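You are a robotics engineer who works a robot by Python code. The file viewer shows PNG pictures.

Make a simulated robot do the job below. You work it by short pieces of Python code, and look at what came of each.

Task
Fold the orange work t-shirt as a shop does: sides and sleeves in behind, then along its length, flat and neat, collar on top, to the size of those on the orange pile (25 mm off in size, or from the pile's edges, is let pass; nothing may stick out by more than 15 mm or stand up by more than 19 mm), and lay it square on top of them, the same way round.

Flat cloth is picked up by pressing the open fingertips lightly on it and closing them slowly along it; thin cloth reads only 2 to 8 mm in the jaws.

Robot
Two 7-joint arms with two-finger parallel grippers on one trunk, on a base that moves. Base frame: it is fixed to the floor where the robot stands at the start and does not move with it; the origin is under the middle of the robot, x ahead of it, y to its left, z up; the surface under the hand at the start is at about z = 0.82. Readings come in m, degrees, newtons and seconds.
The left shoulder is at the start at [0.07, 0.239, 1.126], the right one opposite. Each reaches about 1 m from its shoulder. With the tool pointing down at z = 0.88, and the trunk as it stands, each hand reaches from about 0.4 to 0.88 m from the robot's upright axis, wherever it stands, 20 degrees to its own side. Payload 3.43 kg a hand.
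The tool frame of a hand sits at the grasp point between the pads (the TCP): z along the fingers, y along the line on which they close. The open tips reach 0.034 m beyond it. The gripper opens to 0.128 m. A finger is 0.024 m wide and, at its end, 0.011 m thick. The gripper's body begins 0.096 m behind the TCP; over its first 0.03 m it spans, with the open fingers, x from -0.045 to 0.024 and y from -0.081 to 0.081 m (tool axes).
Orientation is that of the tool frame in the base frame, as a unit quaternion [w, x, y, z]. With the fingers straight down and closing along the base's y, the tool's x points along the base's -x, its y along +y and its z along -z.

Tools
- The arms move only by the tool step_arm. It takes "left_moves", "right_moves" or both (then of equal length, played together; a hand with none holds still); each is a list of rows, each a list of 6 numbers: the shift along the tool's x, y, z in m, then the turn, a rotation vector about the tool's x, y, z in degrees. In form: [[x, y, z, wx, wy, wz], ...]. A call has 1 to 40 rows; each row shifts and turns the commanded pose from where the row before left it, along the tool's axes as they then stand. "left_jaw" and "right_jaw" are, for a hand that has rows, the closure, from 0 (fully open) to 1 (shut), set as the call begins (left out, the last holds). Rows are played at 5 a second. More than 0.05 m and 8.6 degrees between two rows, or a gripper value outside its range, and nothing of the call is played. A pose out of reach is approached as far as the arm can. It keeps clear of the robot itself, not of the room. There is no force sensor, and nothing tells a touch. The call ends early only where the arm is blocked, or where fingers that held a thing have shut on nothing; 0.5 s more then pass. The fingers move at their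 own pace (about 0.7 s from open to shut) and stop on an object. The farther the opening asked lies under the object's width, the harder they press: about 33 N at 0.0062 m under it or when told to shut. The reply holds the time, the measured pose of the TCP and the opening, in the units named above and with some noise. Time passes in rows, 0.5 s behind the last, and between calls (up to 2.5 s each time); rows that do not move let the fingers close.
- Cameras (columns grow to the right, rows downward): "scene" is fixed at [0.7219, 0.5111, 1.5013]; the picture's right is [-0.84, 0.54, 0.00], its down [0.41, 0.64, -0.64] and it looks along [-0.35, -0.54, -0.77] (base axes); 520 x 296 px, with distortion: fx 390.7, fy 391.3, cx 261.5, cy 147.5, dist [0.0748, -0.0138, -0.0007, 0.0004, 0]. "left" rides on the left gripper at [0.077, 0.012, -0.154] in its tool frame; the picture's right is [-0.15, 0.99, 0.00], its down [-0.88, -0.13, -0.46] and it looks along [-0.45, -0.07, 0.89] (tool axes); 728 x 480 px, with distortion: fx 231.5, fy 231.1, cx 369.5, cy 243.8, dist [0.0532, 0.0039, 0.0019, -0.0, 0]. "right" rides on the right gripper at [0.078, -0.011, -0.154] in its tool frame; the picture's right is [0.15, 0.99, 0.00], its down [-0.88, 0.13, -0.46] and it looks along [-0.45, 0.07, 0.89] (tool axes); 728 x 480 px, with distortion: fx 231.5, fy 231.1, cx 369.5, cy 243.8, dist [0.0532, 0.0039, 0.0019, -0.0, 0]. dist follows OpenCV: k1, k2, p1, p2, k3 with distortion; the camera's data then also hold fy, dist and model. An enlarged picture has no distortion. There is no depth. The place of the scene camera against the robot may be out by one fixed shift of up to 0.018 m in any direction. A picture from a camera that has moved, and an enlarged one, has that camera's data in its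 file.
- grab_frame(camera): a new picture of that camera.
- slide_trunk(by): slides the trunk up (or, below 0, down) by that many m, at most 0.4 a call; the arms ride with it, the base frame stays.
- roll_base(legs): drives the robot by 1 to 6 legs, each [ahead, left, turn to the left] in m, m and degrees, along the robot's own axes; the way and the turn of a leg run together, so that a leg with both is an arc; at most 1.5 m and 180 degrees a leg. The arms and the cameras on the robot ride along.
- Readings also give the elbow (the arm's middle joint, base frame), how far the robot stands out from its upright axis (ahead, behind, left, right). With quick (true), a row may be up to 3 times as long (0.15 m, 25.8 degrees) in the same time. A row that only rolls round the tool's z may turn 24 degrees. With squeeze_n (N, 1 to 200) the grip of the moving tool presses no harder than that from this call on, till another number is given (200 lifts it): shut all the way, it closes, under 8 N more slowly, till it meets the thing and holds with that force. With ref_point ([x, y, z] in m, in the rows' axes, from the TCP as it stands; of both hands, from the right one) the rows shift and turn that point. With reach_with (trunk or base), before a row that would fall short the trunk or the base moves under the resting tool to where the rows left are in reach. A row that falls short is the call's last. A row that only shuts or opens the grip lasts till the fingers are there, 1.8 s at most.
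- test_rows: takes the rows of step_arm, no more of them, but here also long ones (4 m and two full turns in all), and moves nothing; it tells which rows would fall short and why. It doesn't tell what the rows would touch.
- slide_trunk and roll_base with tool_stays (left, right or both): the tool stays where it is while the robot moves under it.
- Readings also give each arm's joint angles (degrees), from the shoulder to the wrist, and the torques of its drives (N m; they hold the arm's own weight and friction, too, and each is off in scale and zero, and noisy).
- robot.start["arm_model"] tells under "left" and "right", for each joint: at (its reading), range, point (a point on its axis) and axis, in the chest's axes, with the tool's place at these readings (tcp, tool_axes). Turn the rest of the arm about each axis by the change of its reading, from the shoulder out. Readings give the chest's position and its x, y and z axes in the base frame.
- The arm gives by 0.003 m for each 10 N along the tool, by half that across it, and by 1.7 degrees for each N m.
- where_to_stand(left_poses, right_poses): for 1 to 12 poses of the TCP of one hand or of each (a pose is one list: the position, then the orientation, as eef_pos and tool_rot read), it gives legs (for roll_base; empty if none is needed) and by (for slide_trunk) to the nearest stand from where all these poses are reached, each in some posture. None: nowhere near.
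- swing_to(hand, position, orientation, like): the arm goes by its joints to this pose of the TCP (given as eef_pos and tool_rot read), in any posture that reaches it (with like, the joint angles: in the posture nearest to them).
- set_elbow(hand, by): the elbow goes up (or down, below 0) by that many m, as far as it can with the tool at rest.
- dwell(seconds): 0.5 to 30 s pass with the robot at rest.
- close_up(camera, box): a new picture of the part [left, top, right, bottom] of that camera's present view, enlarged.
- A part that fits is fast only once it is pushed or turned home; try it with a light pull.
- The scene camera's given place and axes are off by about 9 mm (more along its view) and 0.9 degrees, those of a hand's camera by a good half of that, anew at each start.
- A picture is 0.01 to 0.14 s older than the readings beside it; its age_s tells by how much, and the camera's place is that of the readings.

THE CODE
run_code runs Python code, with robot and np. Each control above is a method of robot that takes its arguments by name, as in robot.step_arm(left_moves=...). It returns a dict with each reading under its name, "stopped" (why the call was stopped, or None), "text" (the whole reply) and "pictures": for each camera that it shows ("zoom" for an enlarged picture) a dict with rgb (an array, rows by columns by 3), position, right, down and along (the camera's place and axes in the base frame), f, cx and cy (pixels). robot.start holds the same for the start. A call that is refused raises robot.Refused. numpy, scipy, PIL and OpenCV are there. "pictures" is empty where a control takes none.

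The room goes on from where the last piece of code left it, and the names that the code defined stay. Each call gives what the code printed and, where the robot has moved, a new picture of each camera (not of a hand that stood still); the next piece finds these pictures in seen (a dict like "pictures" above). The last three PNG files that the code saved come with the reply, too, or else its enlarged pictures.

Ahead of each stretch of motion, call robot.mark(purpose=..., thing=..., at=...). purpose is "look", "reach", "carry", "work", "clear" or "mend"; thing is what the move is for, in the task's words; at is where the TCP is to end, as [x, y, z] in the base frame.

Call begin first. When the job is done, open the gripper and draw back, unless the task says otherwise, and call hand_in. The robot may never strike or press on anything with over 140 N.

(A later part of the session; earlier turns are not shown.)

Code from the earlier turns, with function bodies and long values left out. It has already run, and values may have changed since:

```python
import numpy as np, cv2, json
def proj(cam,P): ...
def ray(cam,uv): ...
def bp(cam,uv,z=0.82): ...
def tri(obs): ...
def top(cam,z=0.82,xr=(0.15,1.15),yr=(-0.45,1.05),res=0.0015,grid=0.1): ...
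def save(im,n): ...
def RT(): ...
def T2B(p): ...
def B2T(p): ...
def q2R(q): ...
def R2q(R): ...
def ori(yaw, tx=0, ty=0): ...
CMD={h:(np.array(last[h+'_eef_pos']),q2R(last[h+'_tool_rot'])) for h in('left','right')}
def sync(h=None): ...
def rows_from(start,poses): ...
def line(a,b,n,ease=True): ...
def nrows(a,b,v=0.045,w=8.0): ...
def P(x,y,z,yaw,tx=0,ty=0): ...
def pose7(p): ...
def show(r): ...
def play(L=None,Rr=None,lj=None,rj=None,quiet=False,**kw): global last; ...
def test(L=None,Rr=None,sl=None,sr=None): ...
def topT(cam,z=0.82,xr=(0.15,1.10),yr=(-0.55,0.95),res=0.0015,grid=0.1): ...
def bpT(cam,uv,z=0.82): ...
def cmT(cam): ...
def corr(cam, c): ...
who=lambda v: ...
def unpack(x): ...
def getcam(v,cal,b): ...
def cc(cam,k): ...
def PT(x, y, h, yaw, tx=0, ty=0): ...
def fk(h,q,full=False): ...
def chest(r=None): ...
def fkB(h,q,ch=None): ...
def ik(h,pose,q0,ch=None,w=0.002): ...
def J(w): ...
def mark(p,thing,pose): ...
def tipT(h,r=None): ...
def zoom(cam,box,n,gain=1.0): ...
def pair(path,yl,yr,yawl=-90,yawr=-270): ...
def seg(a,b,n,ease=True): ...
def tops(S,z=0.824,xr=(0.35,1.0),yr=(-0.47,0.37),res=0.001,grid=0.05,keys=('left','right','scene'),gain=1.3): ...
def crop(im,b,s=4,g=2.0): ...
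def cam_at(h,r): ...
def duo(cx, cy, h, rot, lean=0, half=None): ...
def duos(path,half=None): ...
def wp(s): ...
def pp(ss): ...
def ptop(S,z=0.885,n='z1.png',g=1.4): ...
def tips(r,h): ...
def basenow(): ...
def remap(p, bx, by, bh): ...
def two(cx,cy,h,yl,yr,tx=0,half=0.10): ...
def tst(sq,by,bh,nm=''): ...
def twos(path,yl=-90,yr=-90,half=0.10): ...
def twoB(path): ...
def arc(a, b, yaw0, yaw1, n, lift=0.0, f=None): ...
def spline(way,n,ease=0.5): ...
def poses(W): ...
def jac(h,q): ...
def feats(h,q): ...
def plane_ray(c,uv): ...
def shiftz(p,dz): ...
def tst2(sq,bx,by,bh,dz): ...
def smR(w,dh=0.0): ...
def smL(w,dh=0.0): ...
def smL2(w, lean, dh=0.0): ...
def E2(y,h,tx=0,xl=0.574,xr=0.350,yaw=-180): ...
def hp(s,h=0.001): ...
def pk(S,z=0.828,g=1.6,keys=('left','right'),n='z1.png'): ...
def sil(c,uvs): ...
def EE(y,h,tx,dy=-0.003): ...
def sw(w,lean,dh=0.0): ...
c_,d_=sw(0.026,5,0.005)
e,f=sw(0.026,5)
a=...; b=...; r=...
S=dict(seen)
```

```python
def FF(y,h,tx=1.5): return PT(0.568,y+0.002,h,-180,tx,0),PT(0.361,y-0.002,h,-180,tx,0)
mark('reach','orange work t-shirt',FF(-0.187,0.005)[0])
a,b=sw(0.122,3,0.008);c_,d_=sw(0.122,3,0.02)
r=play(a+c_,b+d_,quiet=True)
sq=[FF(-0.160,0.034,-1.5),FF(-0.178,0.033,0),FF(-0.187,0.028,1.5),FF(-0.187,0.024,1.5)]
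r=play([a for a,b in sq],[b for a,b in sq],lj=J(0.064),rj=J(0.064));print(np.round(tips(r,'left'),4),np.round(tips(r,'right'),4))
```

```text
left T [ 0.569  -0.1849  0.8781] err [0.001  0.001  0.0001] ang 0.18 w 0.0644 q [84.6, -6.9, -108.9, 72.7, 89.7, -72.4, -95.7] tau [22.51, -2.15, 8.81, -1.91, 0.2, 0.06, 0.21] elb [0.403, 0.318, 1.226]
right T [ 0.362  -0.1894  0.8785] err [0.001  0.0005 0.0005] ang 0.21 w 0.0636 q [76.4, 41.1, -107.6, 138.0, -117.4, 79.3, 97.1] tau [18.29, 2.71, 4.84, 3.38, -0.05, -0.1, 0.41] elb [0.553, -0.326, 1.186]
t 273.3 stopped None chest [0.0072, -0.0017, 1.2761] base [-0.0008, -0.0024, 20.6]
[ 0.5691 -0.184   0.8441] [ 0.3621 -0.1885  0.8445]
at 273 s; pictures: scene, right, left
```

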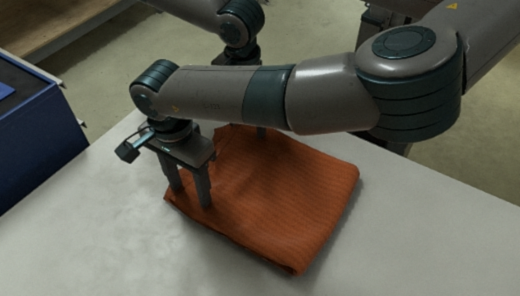

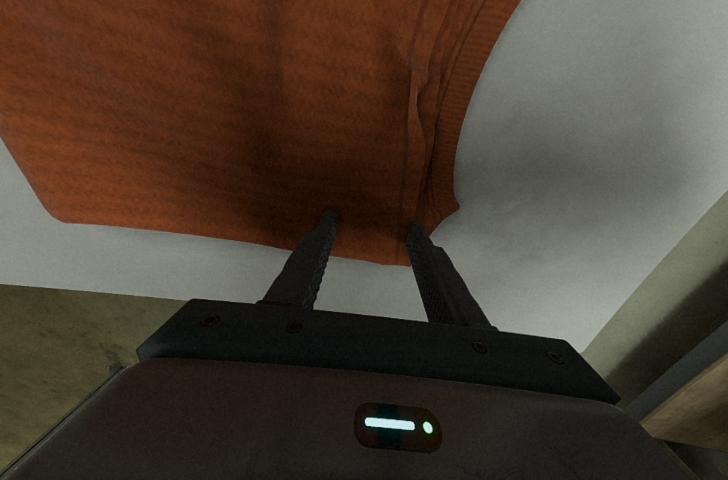

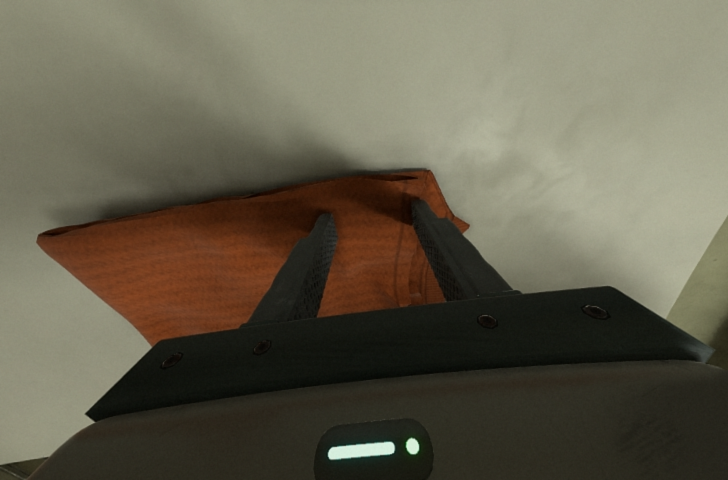

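```python
S=dict(seen);SF=S;cl=cc(S['left'],'left');cr=cc(S['right'],'right')
a=np.clip(top(cl,0.830,(0.47,0.63),(-0.29,-0.11),0.0003,0.02)*2.0,0,255).astype(np.uint8);b=np.clip(top(cr,0.830,(0.30,0.46),(-0.29,-0.11),0.0003,0.02)*2.1,0,255).astype(np.uint8)
n=min(len(a),len(b));save(np.hstack([a[:n],b[:n]]),'z1.png')
pk(S,0.831,n='z2.png')
```

```text
at 273 s; pictures: z1.png, z2.png
```

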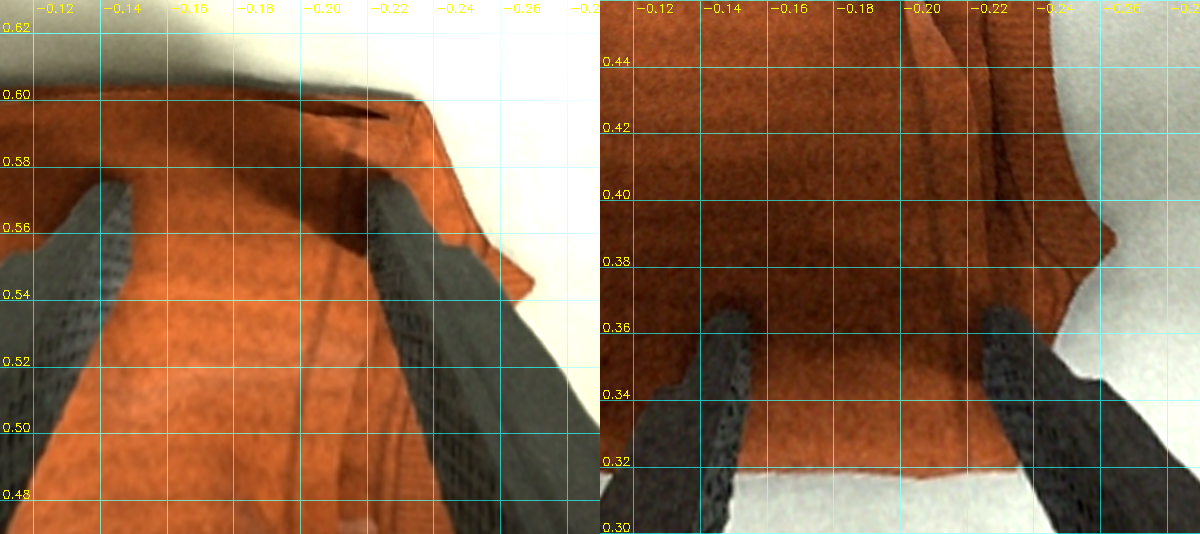

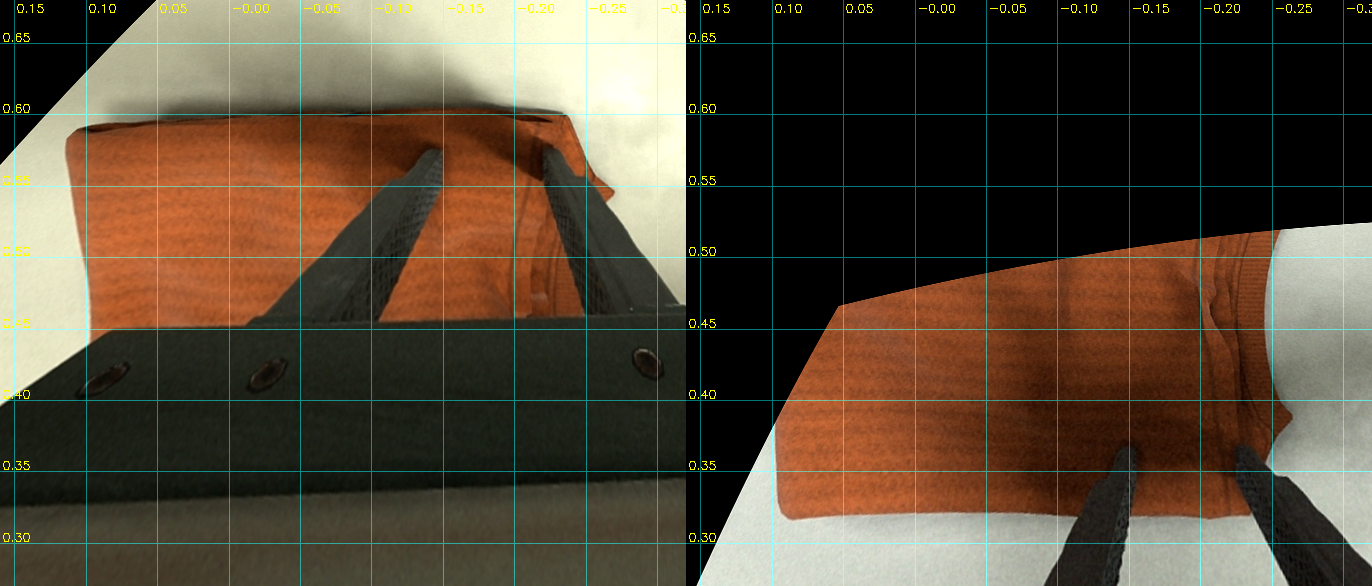

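```python
def hp(s,h=0.0045):
    a,b=FF(-0.187+s,h,1.0);return [a],[b]
a,b=hp(0,0.012);c_,d_=hp(0)
r=play(a+c_,b+d_,quiet=True);print(tips(r,'left'),tips(r,'right'))
for w in(0.054,0.044,0.034,0.025):
    a,b=hp((0.064-w)/2);r=play(a,b,lj=J(w),rj=J(w),quiet=True)
a,b=hp(0.025);r=play(a+a,b+b,lj=1,rj=1);print(tips(r,'left'),tips(r,'right'))
```

```text
[ 0.56898873 -0.18437929  0.82930462] [ 0.3614481  -0.18766467  0.82850463]
left T [ 0.5694 -0.1615  0.8638] err [ 0.0014 -0.0009  0.0053] ang 0.09 w 0.0078 q [83.4, -3.6, -109.1, 75.7, 87.8, -71.1, -95.5] tau [18.74, 0.4, 4.07, -2.3, -0.09, -0.47, 0.14] elb [0.397, 0.342, 1.216]
right T [ 0.3621 -0.1638  0.8627] err [0.0011 0.0008 0.0042] ang 0.34 w 0.0074 q [74.3, 36.5, -107.7, 135.6, -118.8, 79.9, 99.5] tau [15.62, 3.01, 2.62, 1.52, 0.15, -0.02, 0.34] elb [0.557, -0.294, 1.168]
t 278.9 stopped None chest [0.0054, -0.0018, 1.2757] base [-0.0009, -0.0024, 20.6]
[ 0.56936023 -0.16095703  0.82980462] [ 0.36207657 -0.16311585  0.82870707]
at 279 s; pictures: scene, right, left
```

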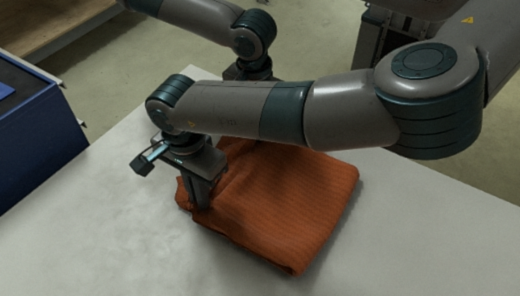

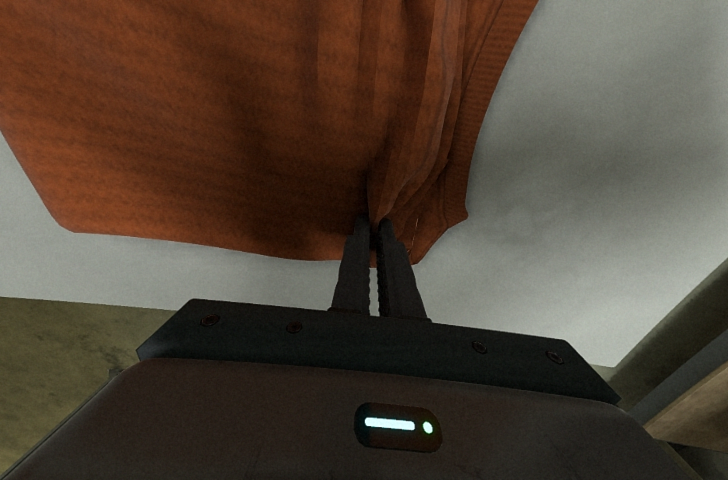

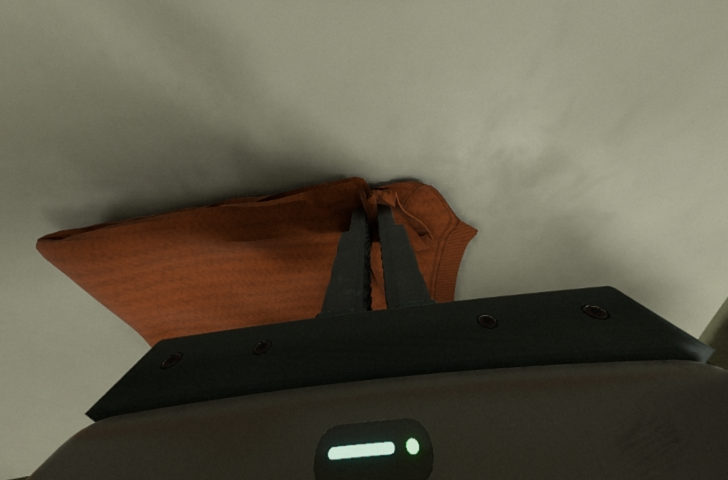

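```python
S=dict(seen)
z=zoom('left',[300,150,470,280],'z1.png',2.4);z=zoom('right',[290,130,500,290],'z2.png',2.2)
z=zoom('scene',[150,130,290,250],'z3.png',1.8)
```

```text
at 279 s; pictures: z1.png, z2.png, z3.png
```

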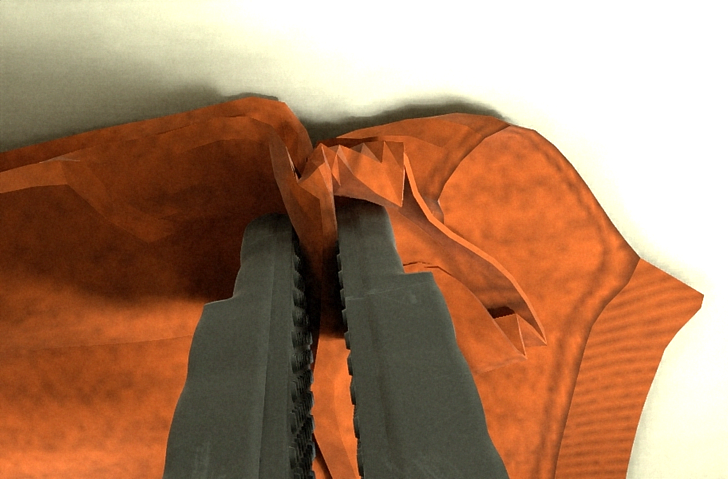

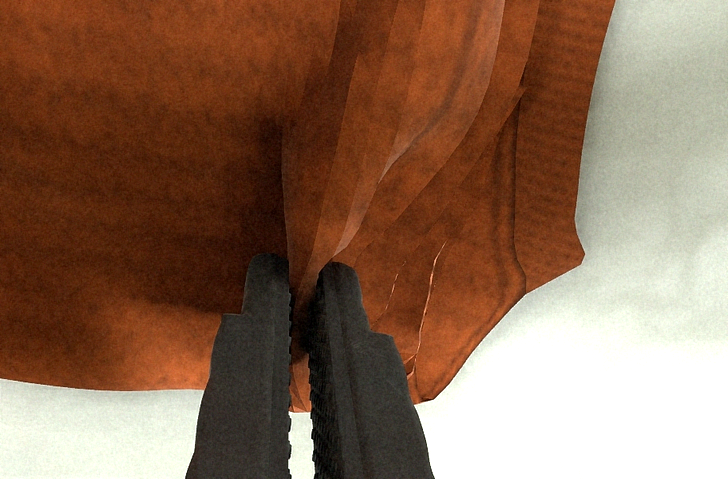

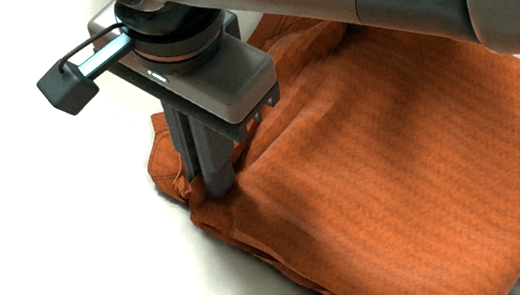

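```python
cl=cc(S['left'],'left');cr=cc(S['right'],'right')
print('L tip, sh corner, fold',np.round(bp(cl,[(478,231),(428,183),(38,240)],0.824),3))
print('R tip, sh corner, fold',np.round(bp(cr,[(468,216),(418,263),(70,231)],0.824),3))
cl0=cc(SF['left'],'left');cr0=cc(SF['right'],'right')
print('before L',np.round(bp(cl0,[(470,226),(428,169),(38,238)],0.824),3),'R',np.round(bp(cr0,[(459,208),(60,222)],0.824),3))
pk(S,0.826,n='z2.png')
```

```text
L tip, sh corner, fold [[ 0.542 -0.252  0.824]
 [ 0.591 -0.211  0.824]
 [ 0.588  0.116  0.824]]
R tip, sh corner, fold [[ 0.384 -0.246  0.824]
 [ 0.329 -0.215  0.824]
 [ 0.314  0.098  0.824]]
before L [[ 0.542 -0.273  0.824]
 [ 0.599 -0.237  0.824]
 [ 0.585  0.12   0.824]] R [[ 0.386 -0.267  0.824]
 [ 0.312  0.099  0.824]]
at 279 s; pictures: z2.png
```

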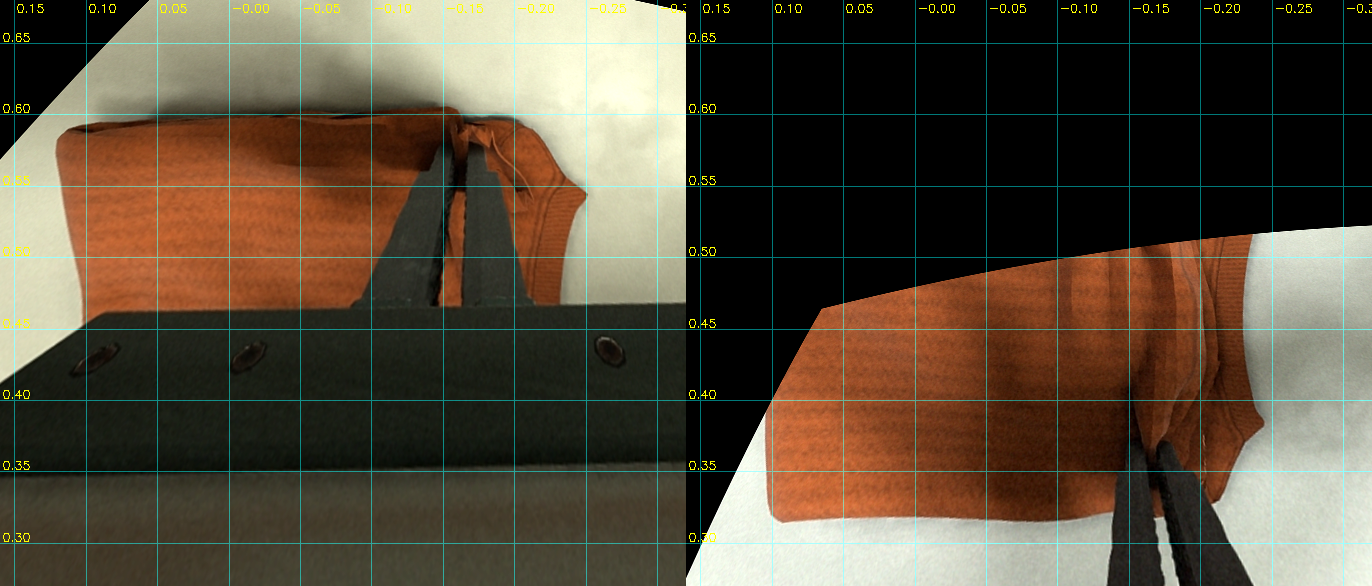

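```python
sq=[FF(-0.162,0.014,1),FF(-0.158,0.028,1),FF(-0.152,0.042,1)]
mark('carry','orange work t-shirt',PT(0.59,0.733,0.07,-90))
r=play([a for a,b in sq],[b for a,b in sq])
```

```text
left T [ 0.5689 -0.1502  0.8965] err [0.0009 0.0004 0.0005] ang 0.29 w 0.0074 q [86.9, -1.6, -108.4, 80.1, 89.7, -72.6, -94.0] tau [23.26, -0.27, 9.25, -1.63, 0.23, -0.18, 0.19] elb [0.397, 0.3569, 1.243]
right T [ 0.3621 -0.154   0.8963] err [0.0011 0.0006 0.0003] ang 0.42 w 0.0074 q [77.1, 35.2, -104.7, 138.0, -113.9, 82.4, 101.6] tau [20.19, 1.08, 5.49, 2.42, 0.12, 0.03, 0.42] elb [0.564, -0.282, 1.186]
t 280.5 stopped None chest [0.0073, -0.0014, 1.2755] base [-0.0008, -0.0024, 20.6]
at 281 s; pictures: scene, right, left
```

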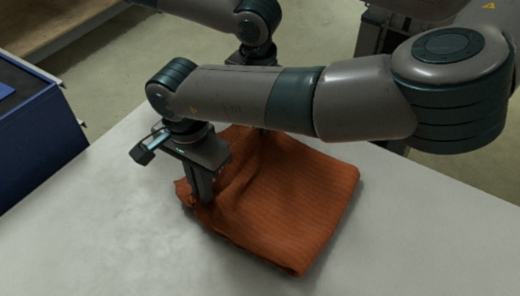

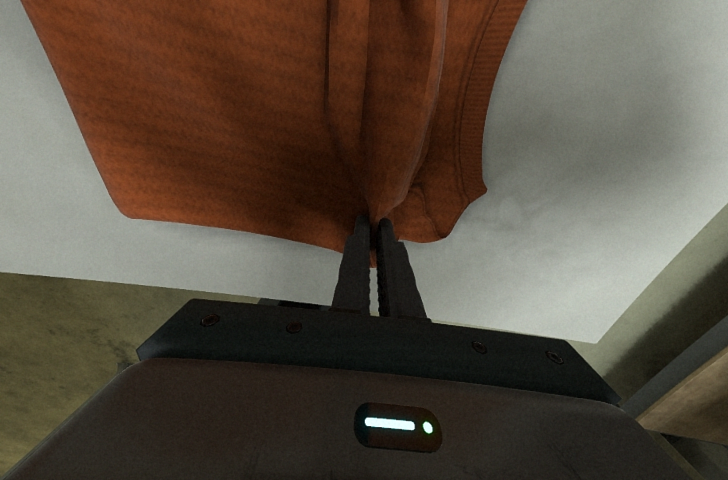

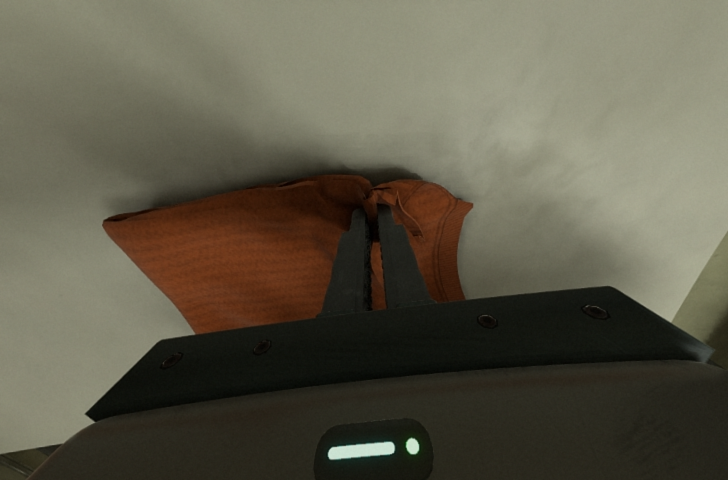

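```python
S=dict(seen)
z=zoom('left',[290,140,490,290],'z1.png',2.4);z=zoom('right',[290,130,500,290],'z2.png',2.2)
z=zoom('scene',[150,130,290,250],'z3.png',1.8)
```

```text
at 281 s; pictures: z1.png, z2.png, z3.png
```

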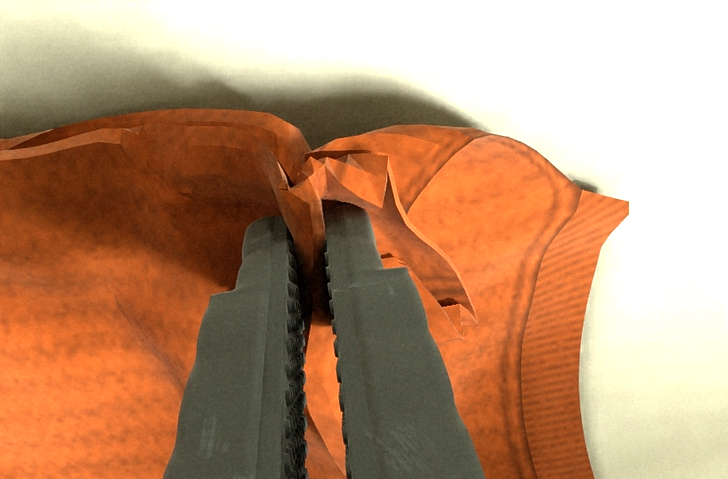

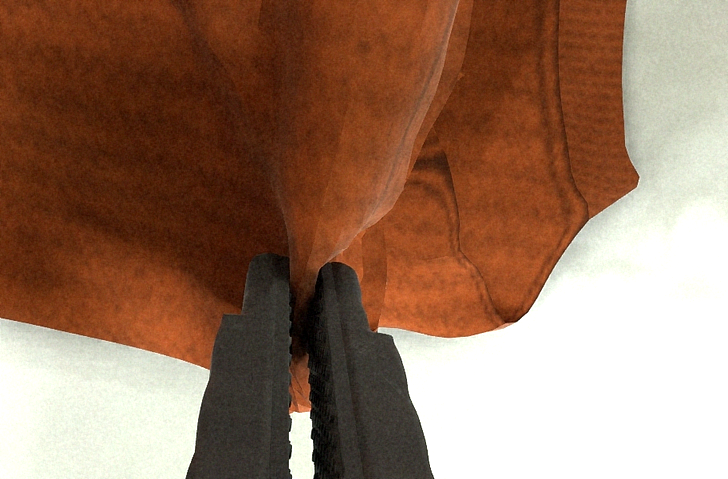

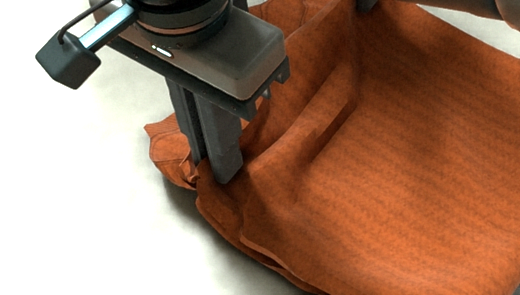

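```python
mark('mend','orange work t-shirt',FF(-0.187,0.005)[0])
sq=[FF(-0.158,0.026,1),FF(-0.162,0.012,1),FF(-0.162,0.0055,1)]
r=play([a for a,b in sq],[b for a,b in sq],quiet=True)
for w in(0.022,0.036,0.050,0.063):
    a,b=hp((0.064-w)/2,0.0055);r=play(a,b,lj=J(w),rj=J(w),quiet=True)
sq=[FF(-0.187,0.013,1),FF(-0.187,0.022,2)]
r=play([a for a,b in sq],[b for a,b in sq])
```

```text
left T [ 0.5693 -0.1854  0.8764] err [0.0013 0.0008 0.0004] ang 0.35 w 0.0628 q [84.5, -7.0, -108.9, 72.2, 90.0, -72.5, -96.1] tau [23.26, -0.86, 9.12, -2.31, 0.3, -0.1, 0.14] elb [0.404, 0.317, 1.225]
right T [ 0.3611 -0.1895  0.8761] err [0.0001 0.0007 0.0001] ang 0.22 w 0.0628 q [76.4, 41.3, -107.9, 137.9, -117.5, 78.5, 97.2] tau [19.12, 2.43, 5.27, 2.97, 0.15, -0.12, 0.36] elb [0.552, -0.328, 1.185]
t 287.1 stopped None chest [0.0071, -0.0019, 1.2752] base [-0.0008, -0.0025, 20.6]
at 287 s; pictures: scene, right, left
```

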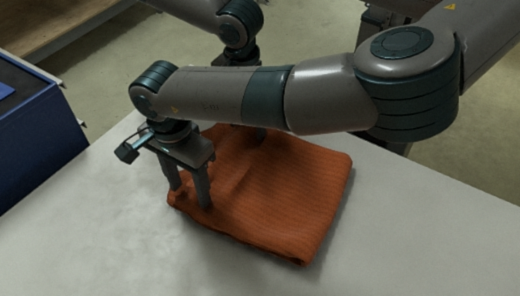

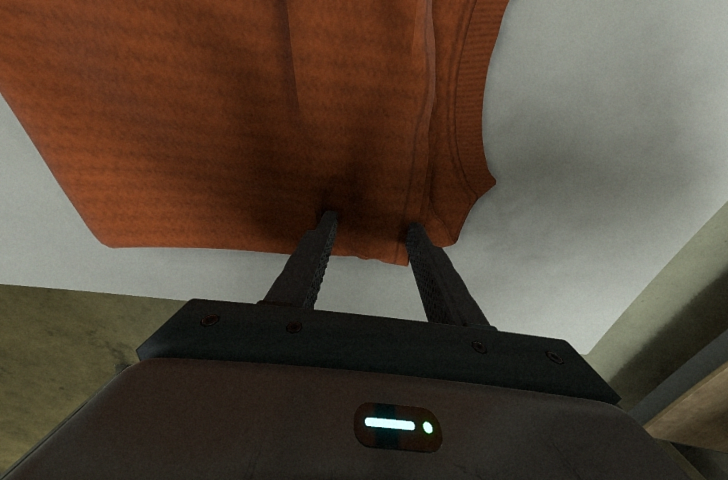

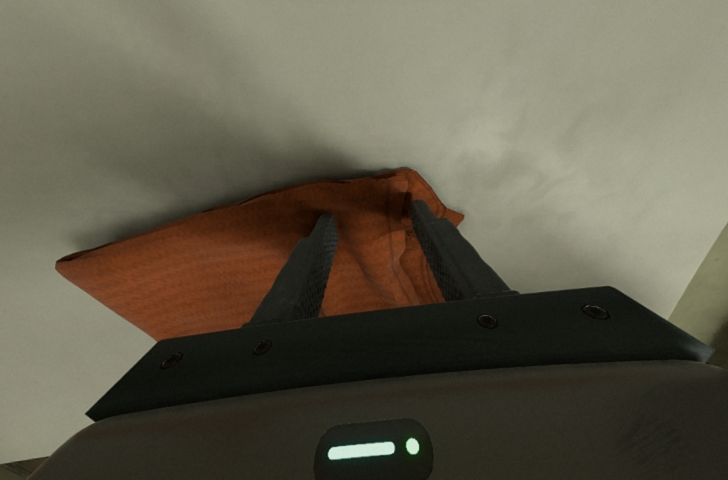

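```python
S=dict(seen);cl=cc(S['left'],'left');cr=cc(S['right'],'right')
a=np.clip(top(cl,0.828,(0.47,0.63),(-0.29,-0.11),0.0003,0.02)*2.0,0,255).astype(np.uint8);b=np.clip(top(cr,0.828,(0.30,0.46),(-0.29,-0.11),0.0003,0.02)*2.1,0,255).astype(np.uint8)
n=min(len(a),len(b));save(np.hstack([a[:n],b[:n]]),'z1.png')
pk(S,0.831,n='z2.png')
z=zoom('scene',[150,110,310,250],'z3.png',1.8)
```

```text
at 287 s; pictures: z1.png, z2.png, z3.png
```

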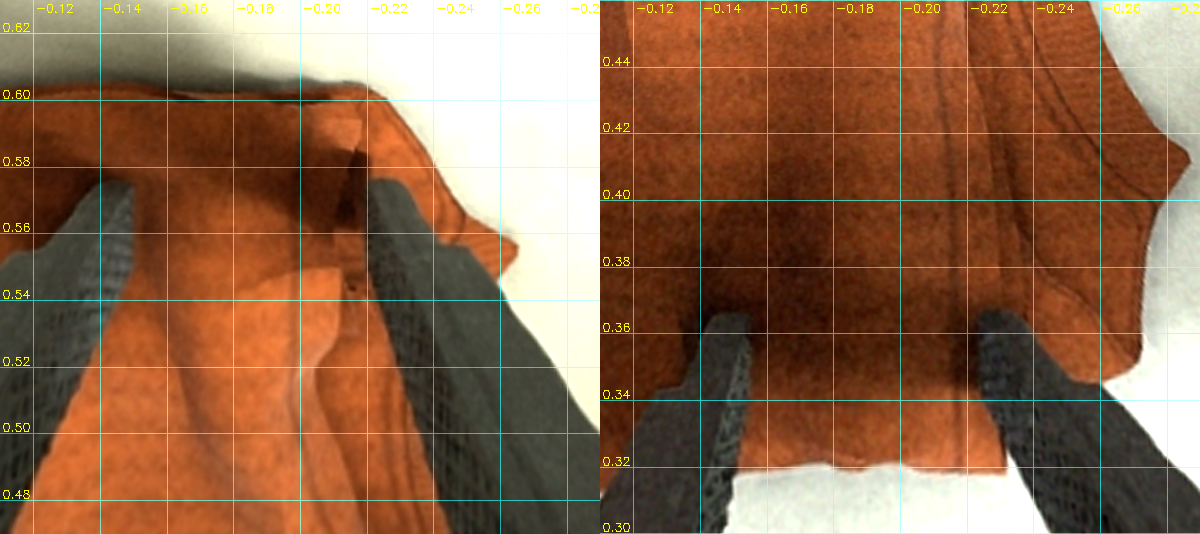

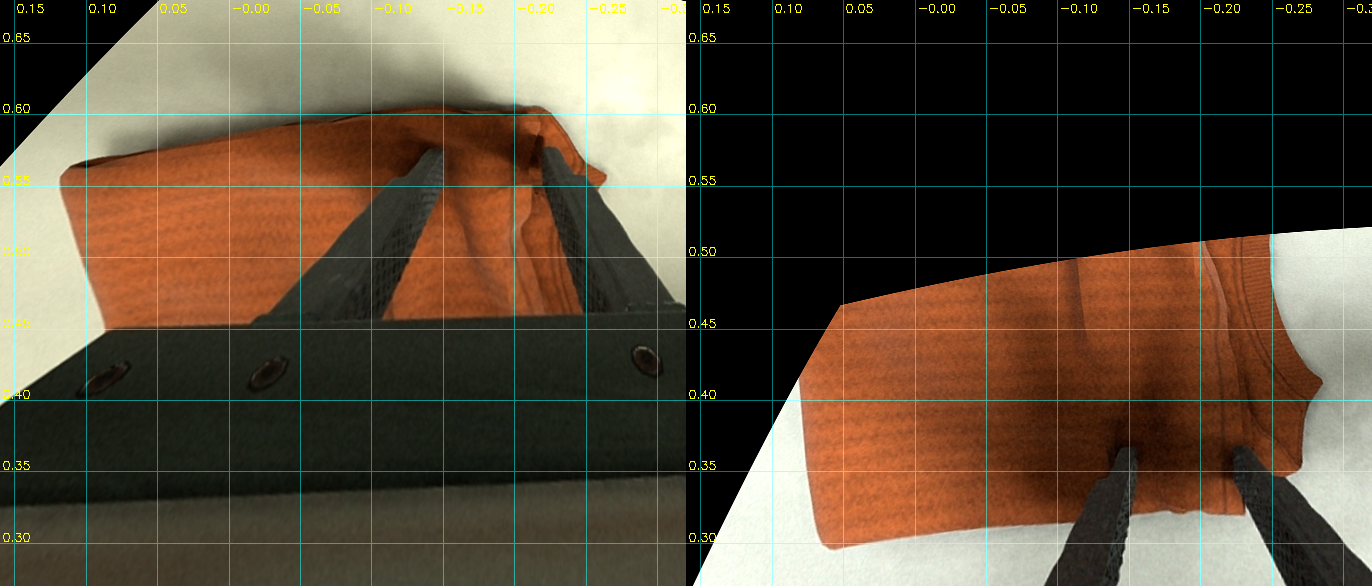

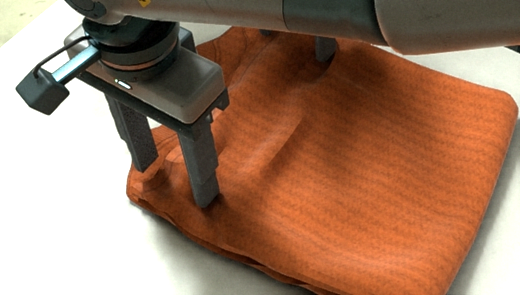

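```python
ROT=8.9
av=np.array([-np.sin(np.radians(ROT)),np.cos(np.radians(ROT))]);lv=np.array([av[1],-av[0]])
def FP(face,which,w,th,h):
    # face: place of the inner face of the pressing finger ('out' or 'in'); th>0: outer finger lower
    c=np.array(face)+(1 if which=='out' else -1)*av*w/2*np.cos(np.radians(th))
    return PT(c[0],c[1],h+(w/2+0.008)*abs(np.sin(np.radians(th))),-180+ROT,th*lv[0],th*lv[1])
w=0.063
pinR=lambda h:FP((0.3755,-0.249),'out',w,13,h)
drL=lambda s,h:FP(np.array([0.560,-0.160])+s*np.array([0.96,0.28]),'in',w,-7,h)
La=line(CMD['left'],drL(0,0.020),3)+[drL(0,0.012),drL(0,0.0065)]
Ra=line(CMD['right'],pinR(0.014),3)+[pinR(0.005),pinR(0.0)]
Lb=[drL(s,0.0065) for s in(0.004,0.009,0.014,0.017)]+[drL(0.017,0.014),drL(0.017,0.024)]
Rb=[pinR(0.0)]*6
test(La+Lb,Ra+Rb)
r=play(La+Lb,Ra+Rb)
```

```text
every row is in reach
left T [ 0.5819 -0.1809  0.8822] err [ 0.0014  0.0011 -0.0004] ang 0.13 w 0.0628 q [84.1, -1.4, -107.1, 77.5, 87.1, -65.2, -87.0] tau [24.04, -0.12, 9.4, -1.54, 0.31, 0.07, 0.16] elb [0.394, 0.358, 1.223]
right T [ 0.3736 -0.2254  0.8648] err [0.0017 0.0008 0.0028] ang 0.41 w 0.0628 q [75.5, 53.6, -107.9, 133.7, -113.3, 63.5, 71.0] tau [14.63, 4.15, 3.5, 1.6, -0.23, 0.05, 0.36] elb [0.517, -0.412, 1.196]
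t 290.0 stopped None chest [0.0064, -0.0018, 1.2759] base [-0.0008, -0.0024, 20.6]
at 290 s; pictures: scene, right, left
```

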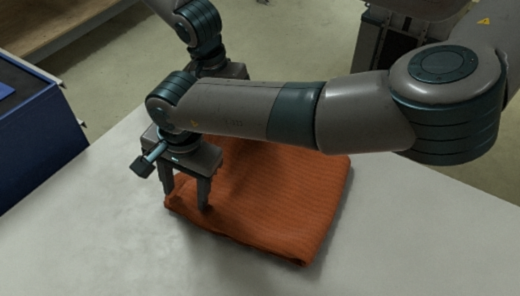

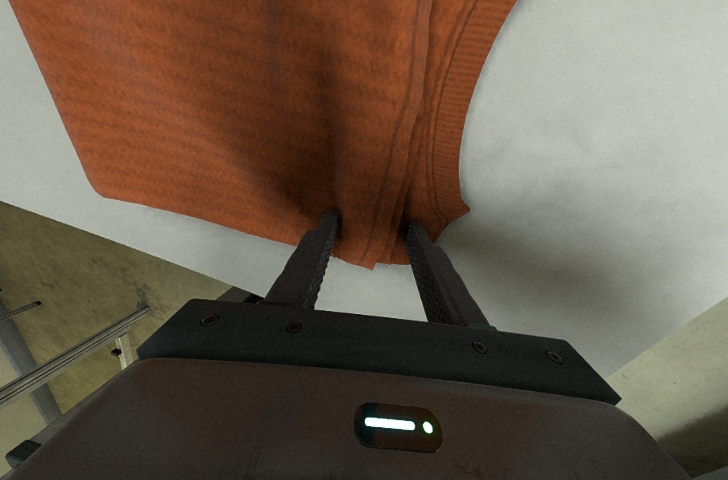

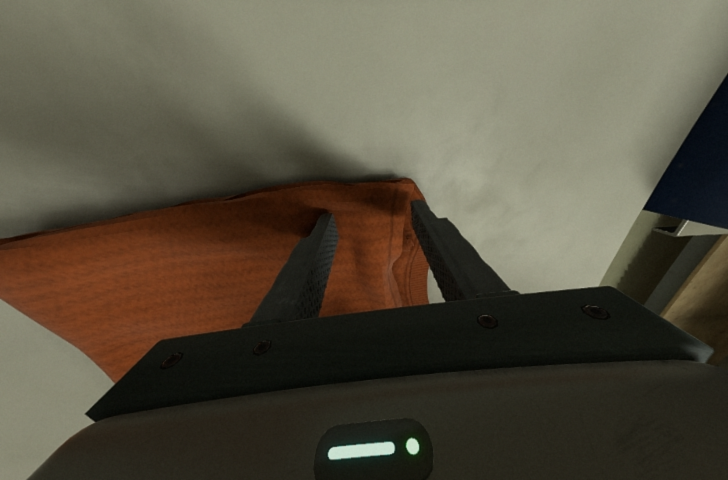

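```python
S=dict(seen);cl=cc(S['left'],'left');cr=cc(S['right'],'right')
a=np.clip(top(cl,0.828,(0.48,0.64),(-0.29,-0.09),0.0003,0.02)*2.0,0,255).astype(np.uint8);b=np.clip(top(cr,0.828,(0.30,0.46),(-0.31,-0.11),0.0003,0.02)*2.1,0,255).astype(np.uint8)
n=min(len(a),len(b));save(np.hstack([a[:n],b[:n]]),'z1.png')
pk(S,0.831,n='z2.png')
z=zoom('scene',[150,110,370,290],'z3.png',1.8)
```

```text
at 290 s; pictures: z1.png, z2.png, z3.png
```

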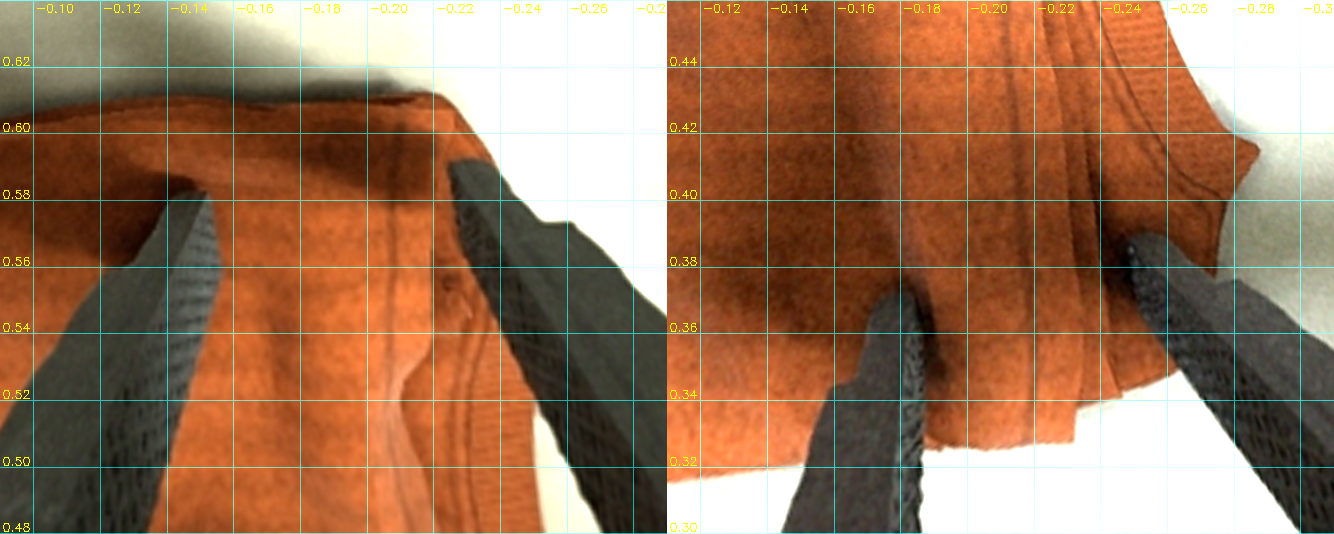

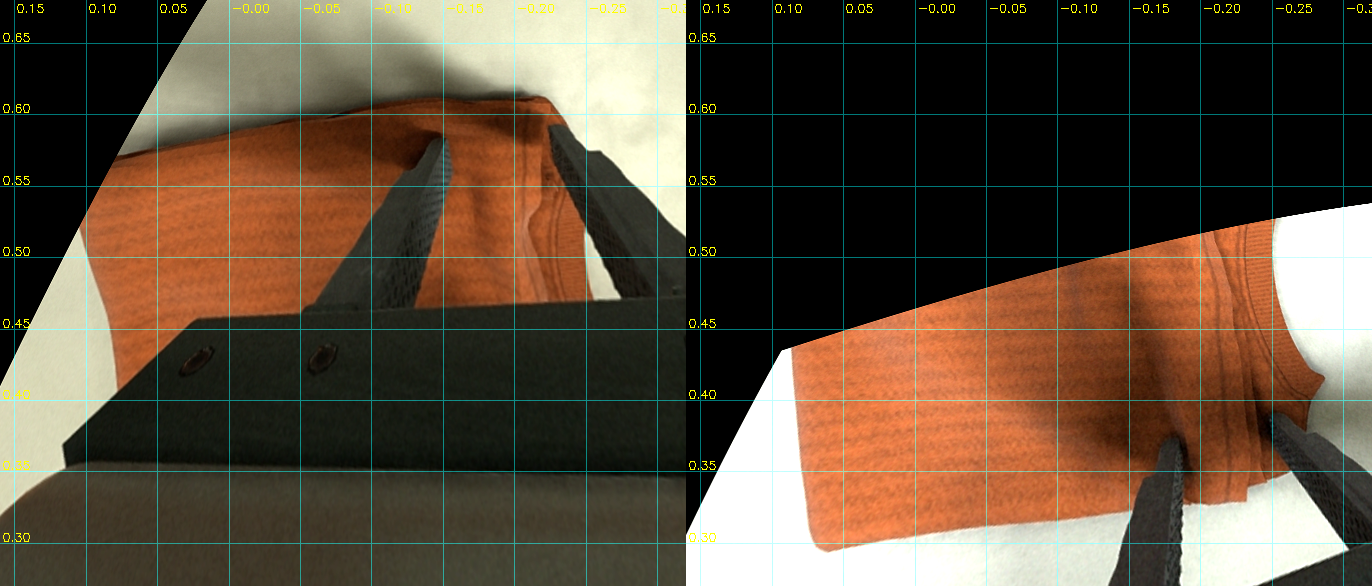

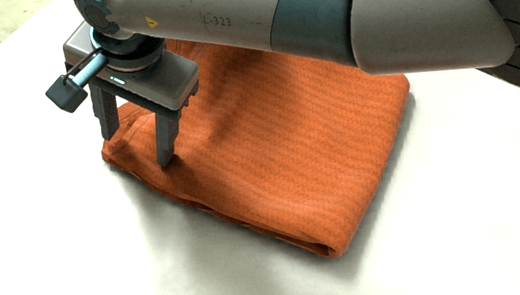

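```python
inL=np.array([0.5615,-0.152]);inR=np.array([0.3653,-0.181])
th=lambda w:min(12,np.degrees(np.arcsin(0.007/(w+0.016))))
pL=lambda w,h=-0.001:FP(inL,'in',w,th(w),h)
pR=lambda w,h=-0.0005:FP(inR,'in',w,th(w),h)
La=line(CMD['left'],pL(0.079,0.016),3)+[pL(0.079,0.010)]
Ra=[pinR(0.006)]+line(pinR(0.006),pR(0.069,0.010),3)
test(La+[pL(0.079),pL(0.012)],Ra+[pR(0.069),pR(0.012)])
mark('reach','orange work t-shirt',pL(0.079))
r=play(La,Ra,lj=J(0.079),rj=J(0.069))
```

```text
every row is in reach
left T [ 0.5692 -0.1925  0.8681] err [0.0012 0.0009 0.0007] ang 0.19 w 0.0788 q [83.5, -9.7, -109.3, 67.9, 90.5, -74.7, -88.7] tau [21.81, -2.41, 8.16, -2.05, 0.24, 0.08, 0.19] elb [0.406, 0.297, 1.217]
right T [ 0.3721 -0.2174  0.8678] err [0.0011 0.0003 0.0004] ang 0.28 w 0.0686 q [77.4, 47.4, -109.6, 135.9, -116.9, 72.3, 80.5] tau [18.0, 2.03, 4.79, 3.36, -0.02, -0.05, 0.43] elb [0.538, -0.37, 1.196]
t 291.3 stopped None chest [0.0072, -0.002, 1.2746] base [-0.0008, -0.0024, 20.6]
at 291 s; pictures: scene, right, left
```

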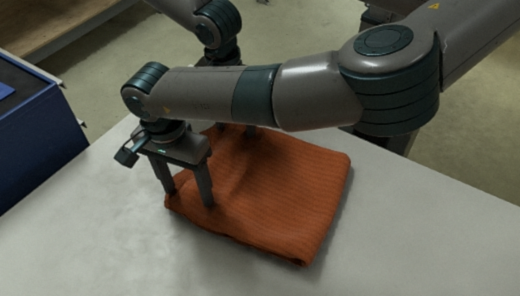

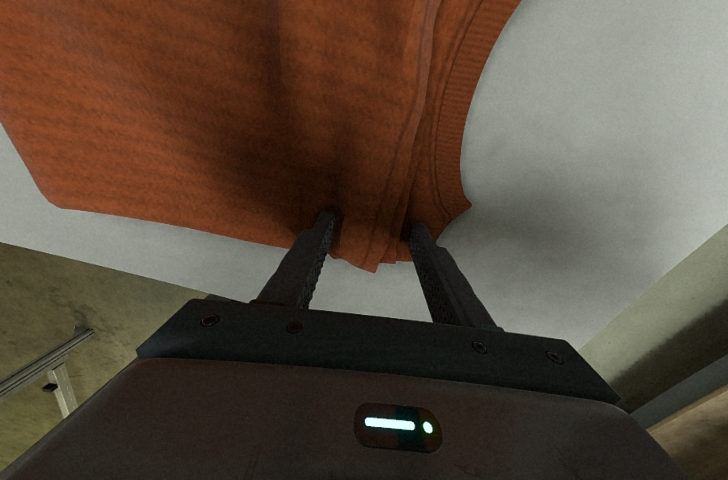

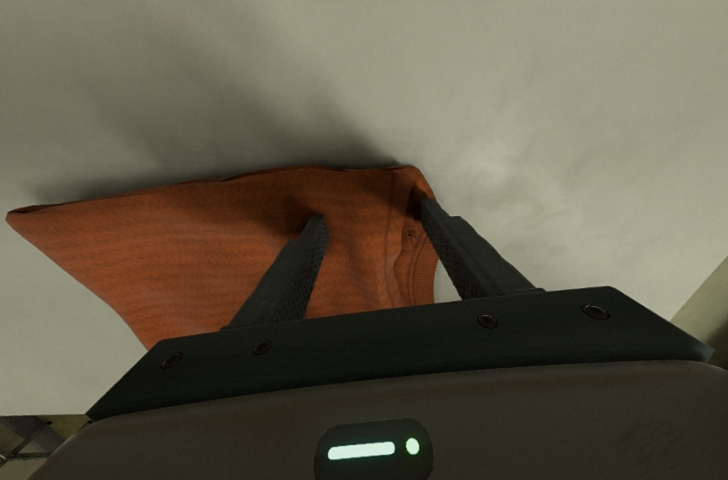

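```python
S=dict(seen);SG=S
z=zoom('left',[300,160,480,280],'z1.png',2.4);z=zoom('right',[300,160,500,290],'z2.png',2.2)
cl=cc(S['left'],'left');cr=cc(S['right'],'right')
a=np.clip(top(cl,0.828,(0.48,0.64),(-0.29,-0.09),0.0003,0.02)*2.0,0,255).astype(np.uint8);b=np.clip(top(cr,0.828,(0.30,0.46),(-0.31,-0.11),0.0003,0.02)*2.1,0,255).astype(np.uint8)
n=min(len(a),len(b));save(np.hstack([a[:n],b[:n]]),'z3.png')
```

```text
at 291 s; pictures: z1.png, z2.png, z3.png
```

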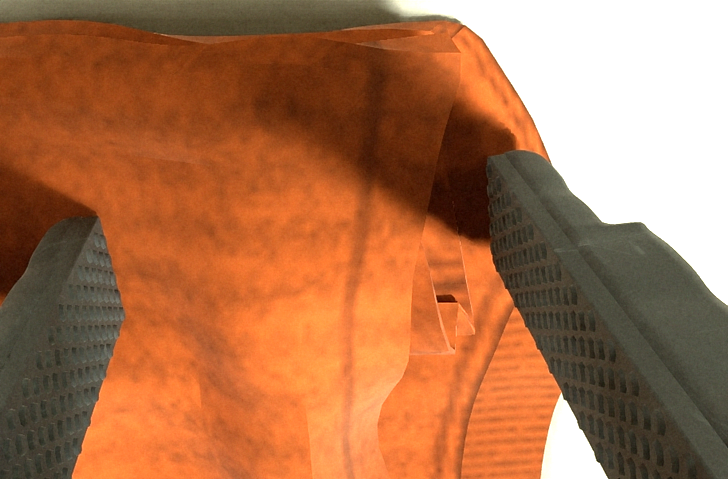

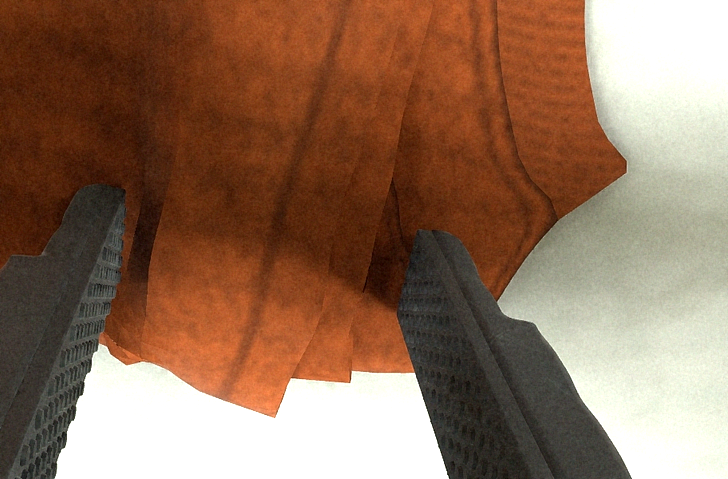

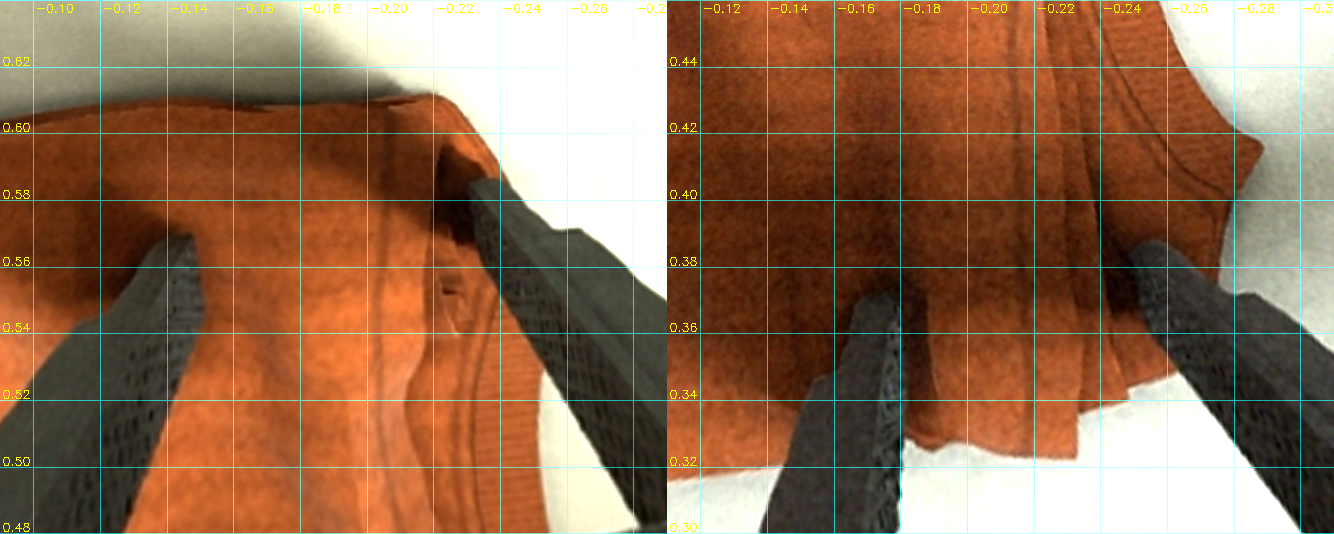

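```python
r=play([pL(0.079,0.003),pL(0.079)],[pR(0.069,0.003),pR(0.069)],quiet=True);print(np.round(tips(r,'left'),4),np.round(tips(r,'right'),4))
for a,b in zip((0.068,0.057,0.046,0.035,0.025),(0.060,0.051,0.042,0.033,0.025)):
    r=play([pL(a)],[pR(b)],lj=J(a),rj=J(b),quiet=True);print(r['left_width'],r['right_width'],np.round(tips(r,'left'),4),np.round(tips(r,'right'),4))
r=play([pL(0.014)]*2,[pR(0.014)]*2,lj=1,rj=1);print(tips(r,'left'),tips(r,'right'))
```

```text
[ 0.5693 -0.19    0.8262] [ 0.3715 -0.2142  0.8264]
0.0663 0.0601 [ 0.5681 -0.1847  0.8262] [ 0.3709 -0.2103  0.8264]
0.0562 0.0503 [ 0.5669 -0.1806  0.8264] [ 0.3705 -0.2063  0.8263]
0.046 0.041 [ 0.566  -0.1742  0.8265] [ 0.37   -0.202   0.8265]
0.0347 0.0335 [ 0.5657 -0.1701  0.8268] [ 0.3694 -0.1976  0.8267]
0.0254 0.025 [ 0.5647 -0.1651  0.8272] [ 0.3688 -0.1928  0.827 ]
left T [ 0.5644 -0.1673  0.8606] err [ 0.0007 -0.0015  0.0052] ang 0.2 w 0.0113 q [83.2, -11.3, -111.8, 65.2, 92.4, -80.3, -90.2] tau [18.24, 1.0, 3.79, -2.25, 0.02, -0.21, 0.18] elb [0.406, 0.285, 1.215]
right T [ 0.3686 -0.1944  0.8602] err [0.0011 0.0004 0.0043] ang 0.34 w 0.0113 q [74.1, 48.4, -107.6, 134.5, -116.6, 65.8, 77.6] tau [13.29, 2.3, 2.19, 1.51, -0.05, -0.19, 0.43] elb [0.531, -0.379, 1.182]
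t 301.0 stopped None chest [0.0055, -0.0029, 1.2751] base [-0.0008, -0.0024, 20.6]
[ 0.56332941 -0.16036195  0.82732442] [ 0.36764961 -0.18744384  0.82692945]
at 301 s; pictures: scene, right, left
```

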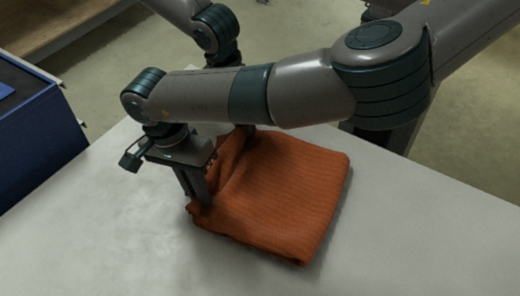

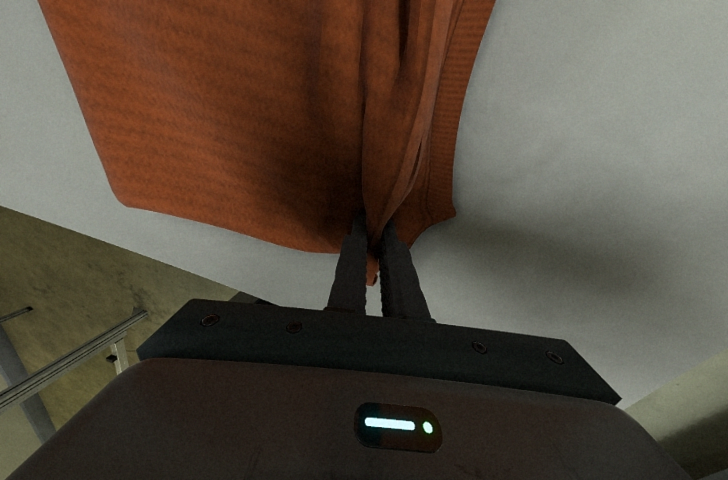

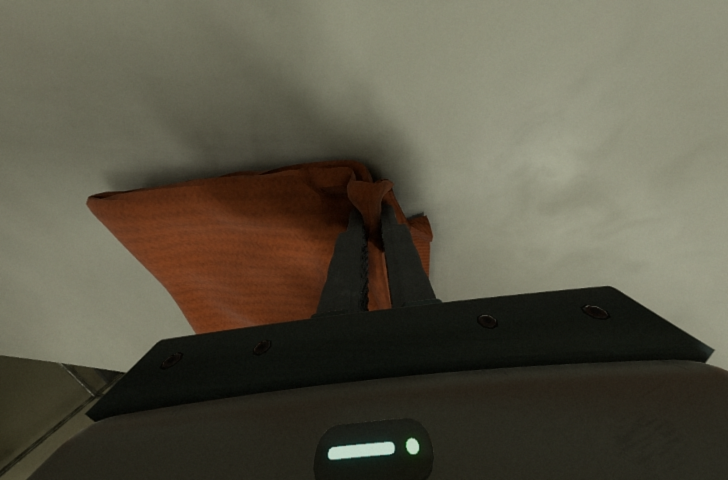

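```python
S=dict(seen)
z=zoom('left',[300,150,470,280],'z1.png',2.4);z=zoom('right',[290,130,500,290],'z2.png',2.2)
pk(S,0.826,n='z3.png')
```

```text
at 302 s; pictures: z1.png, z2.png, z3.png
```

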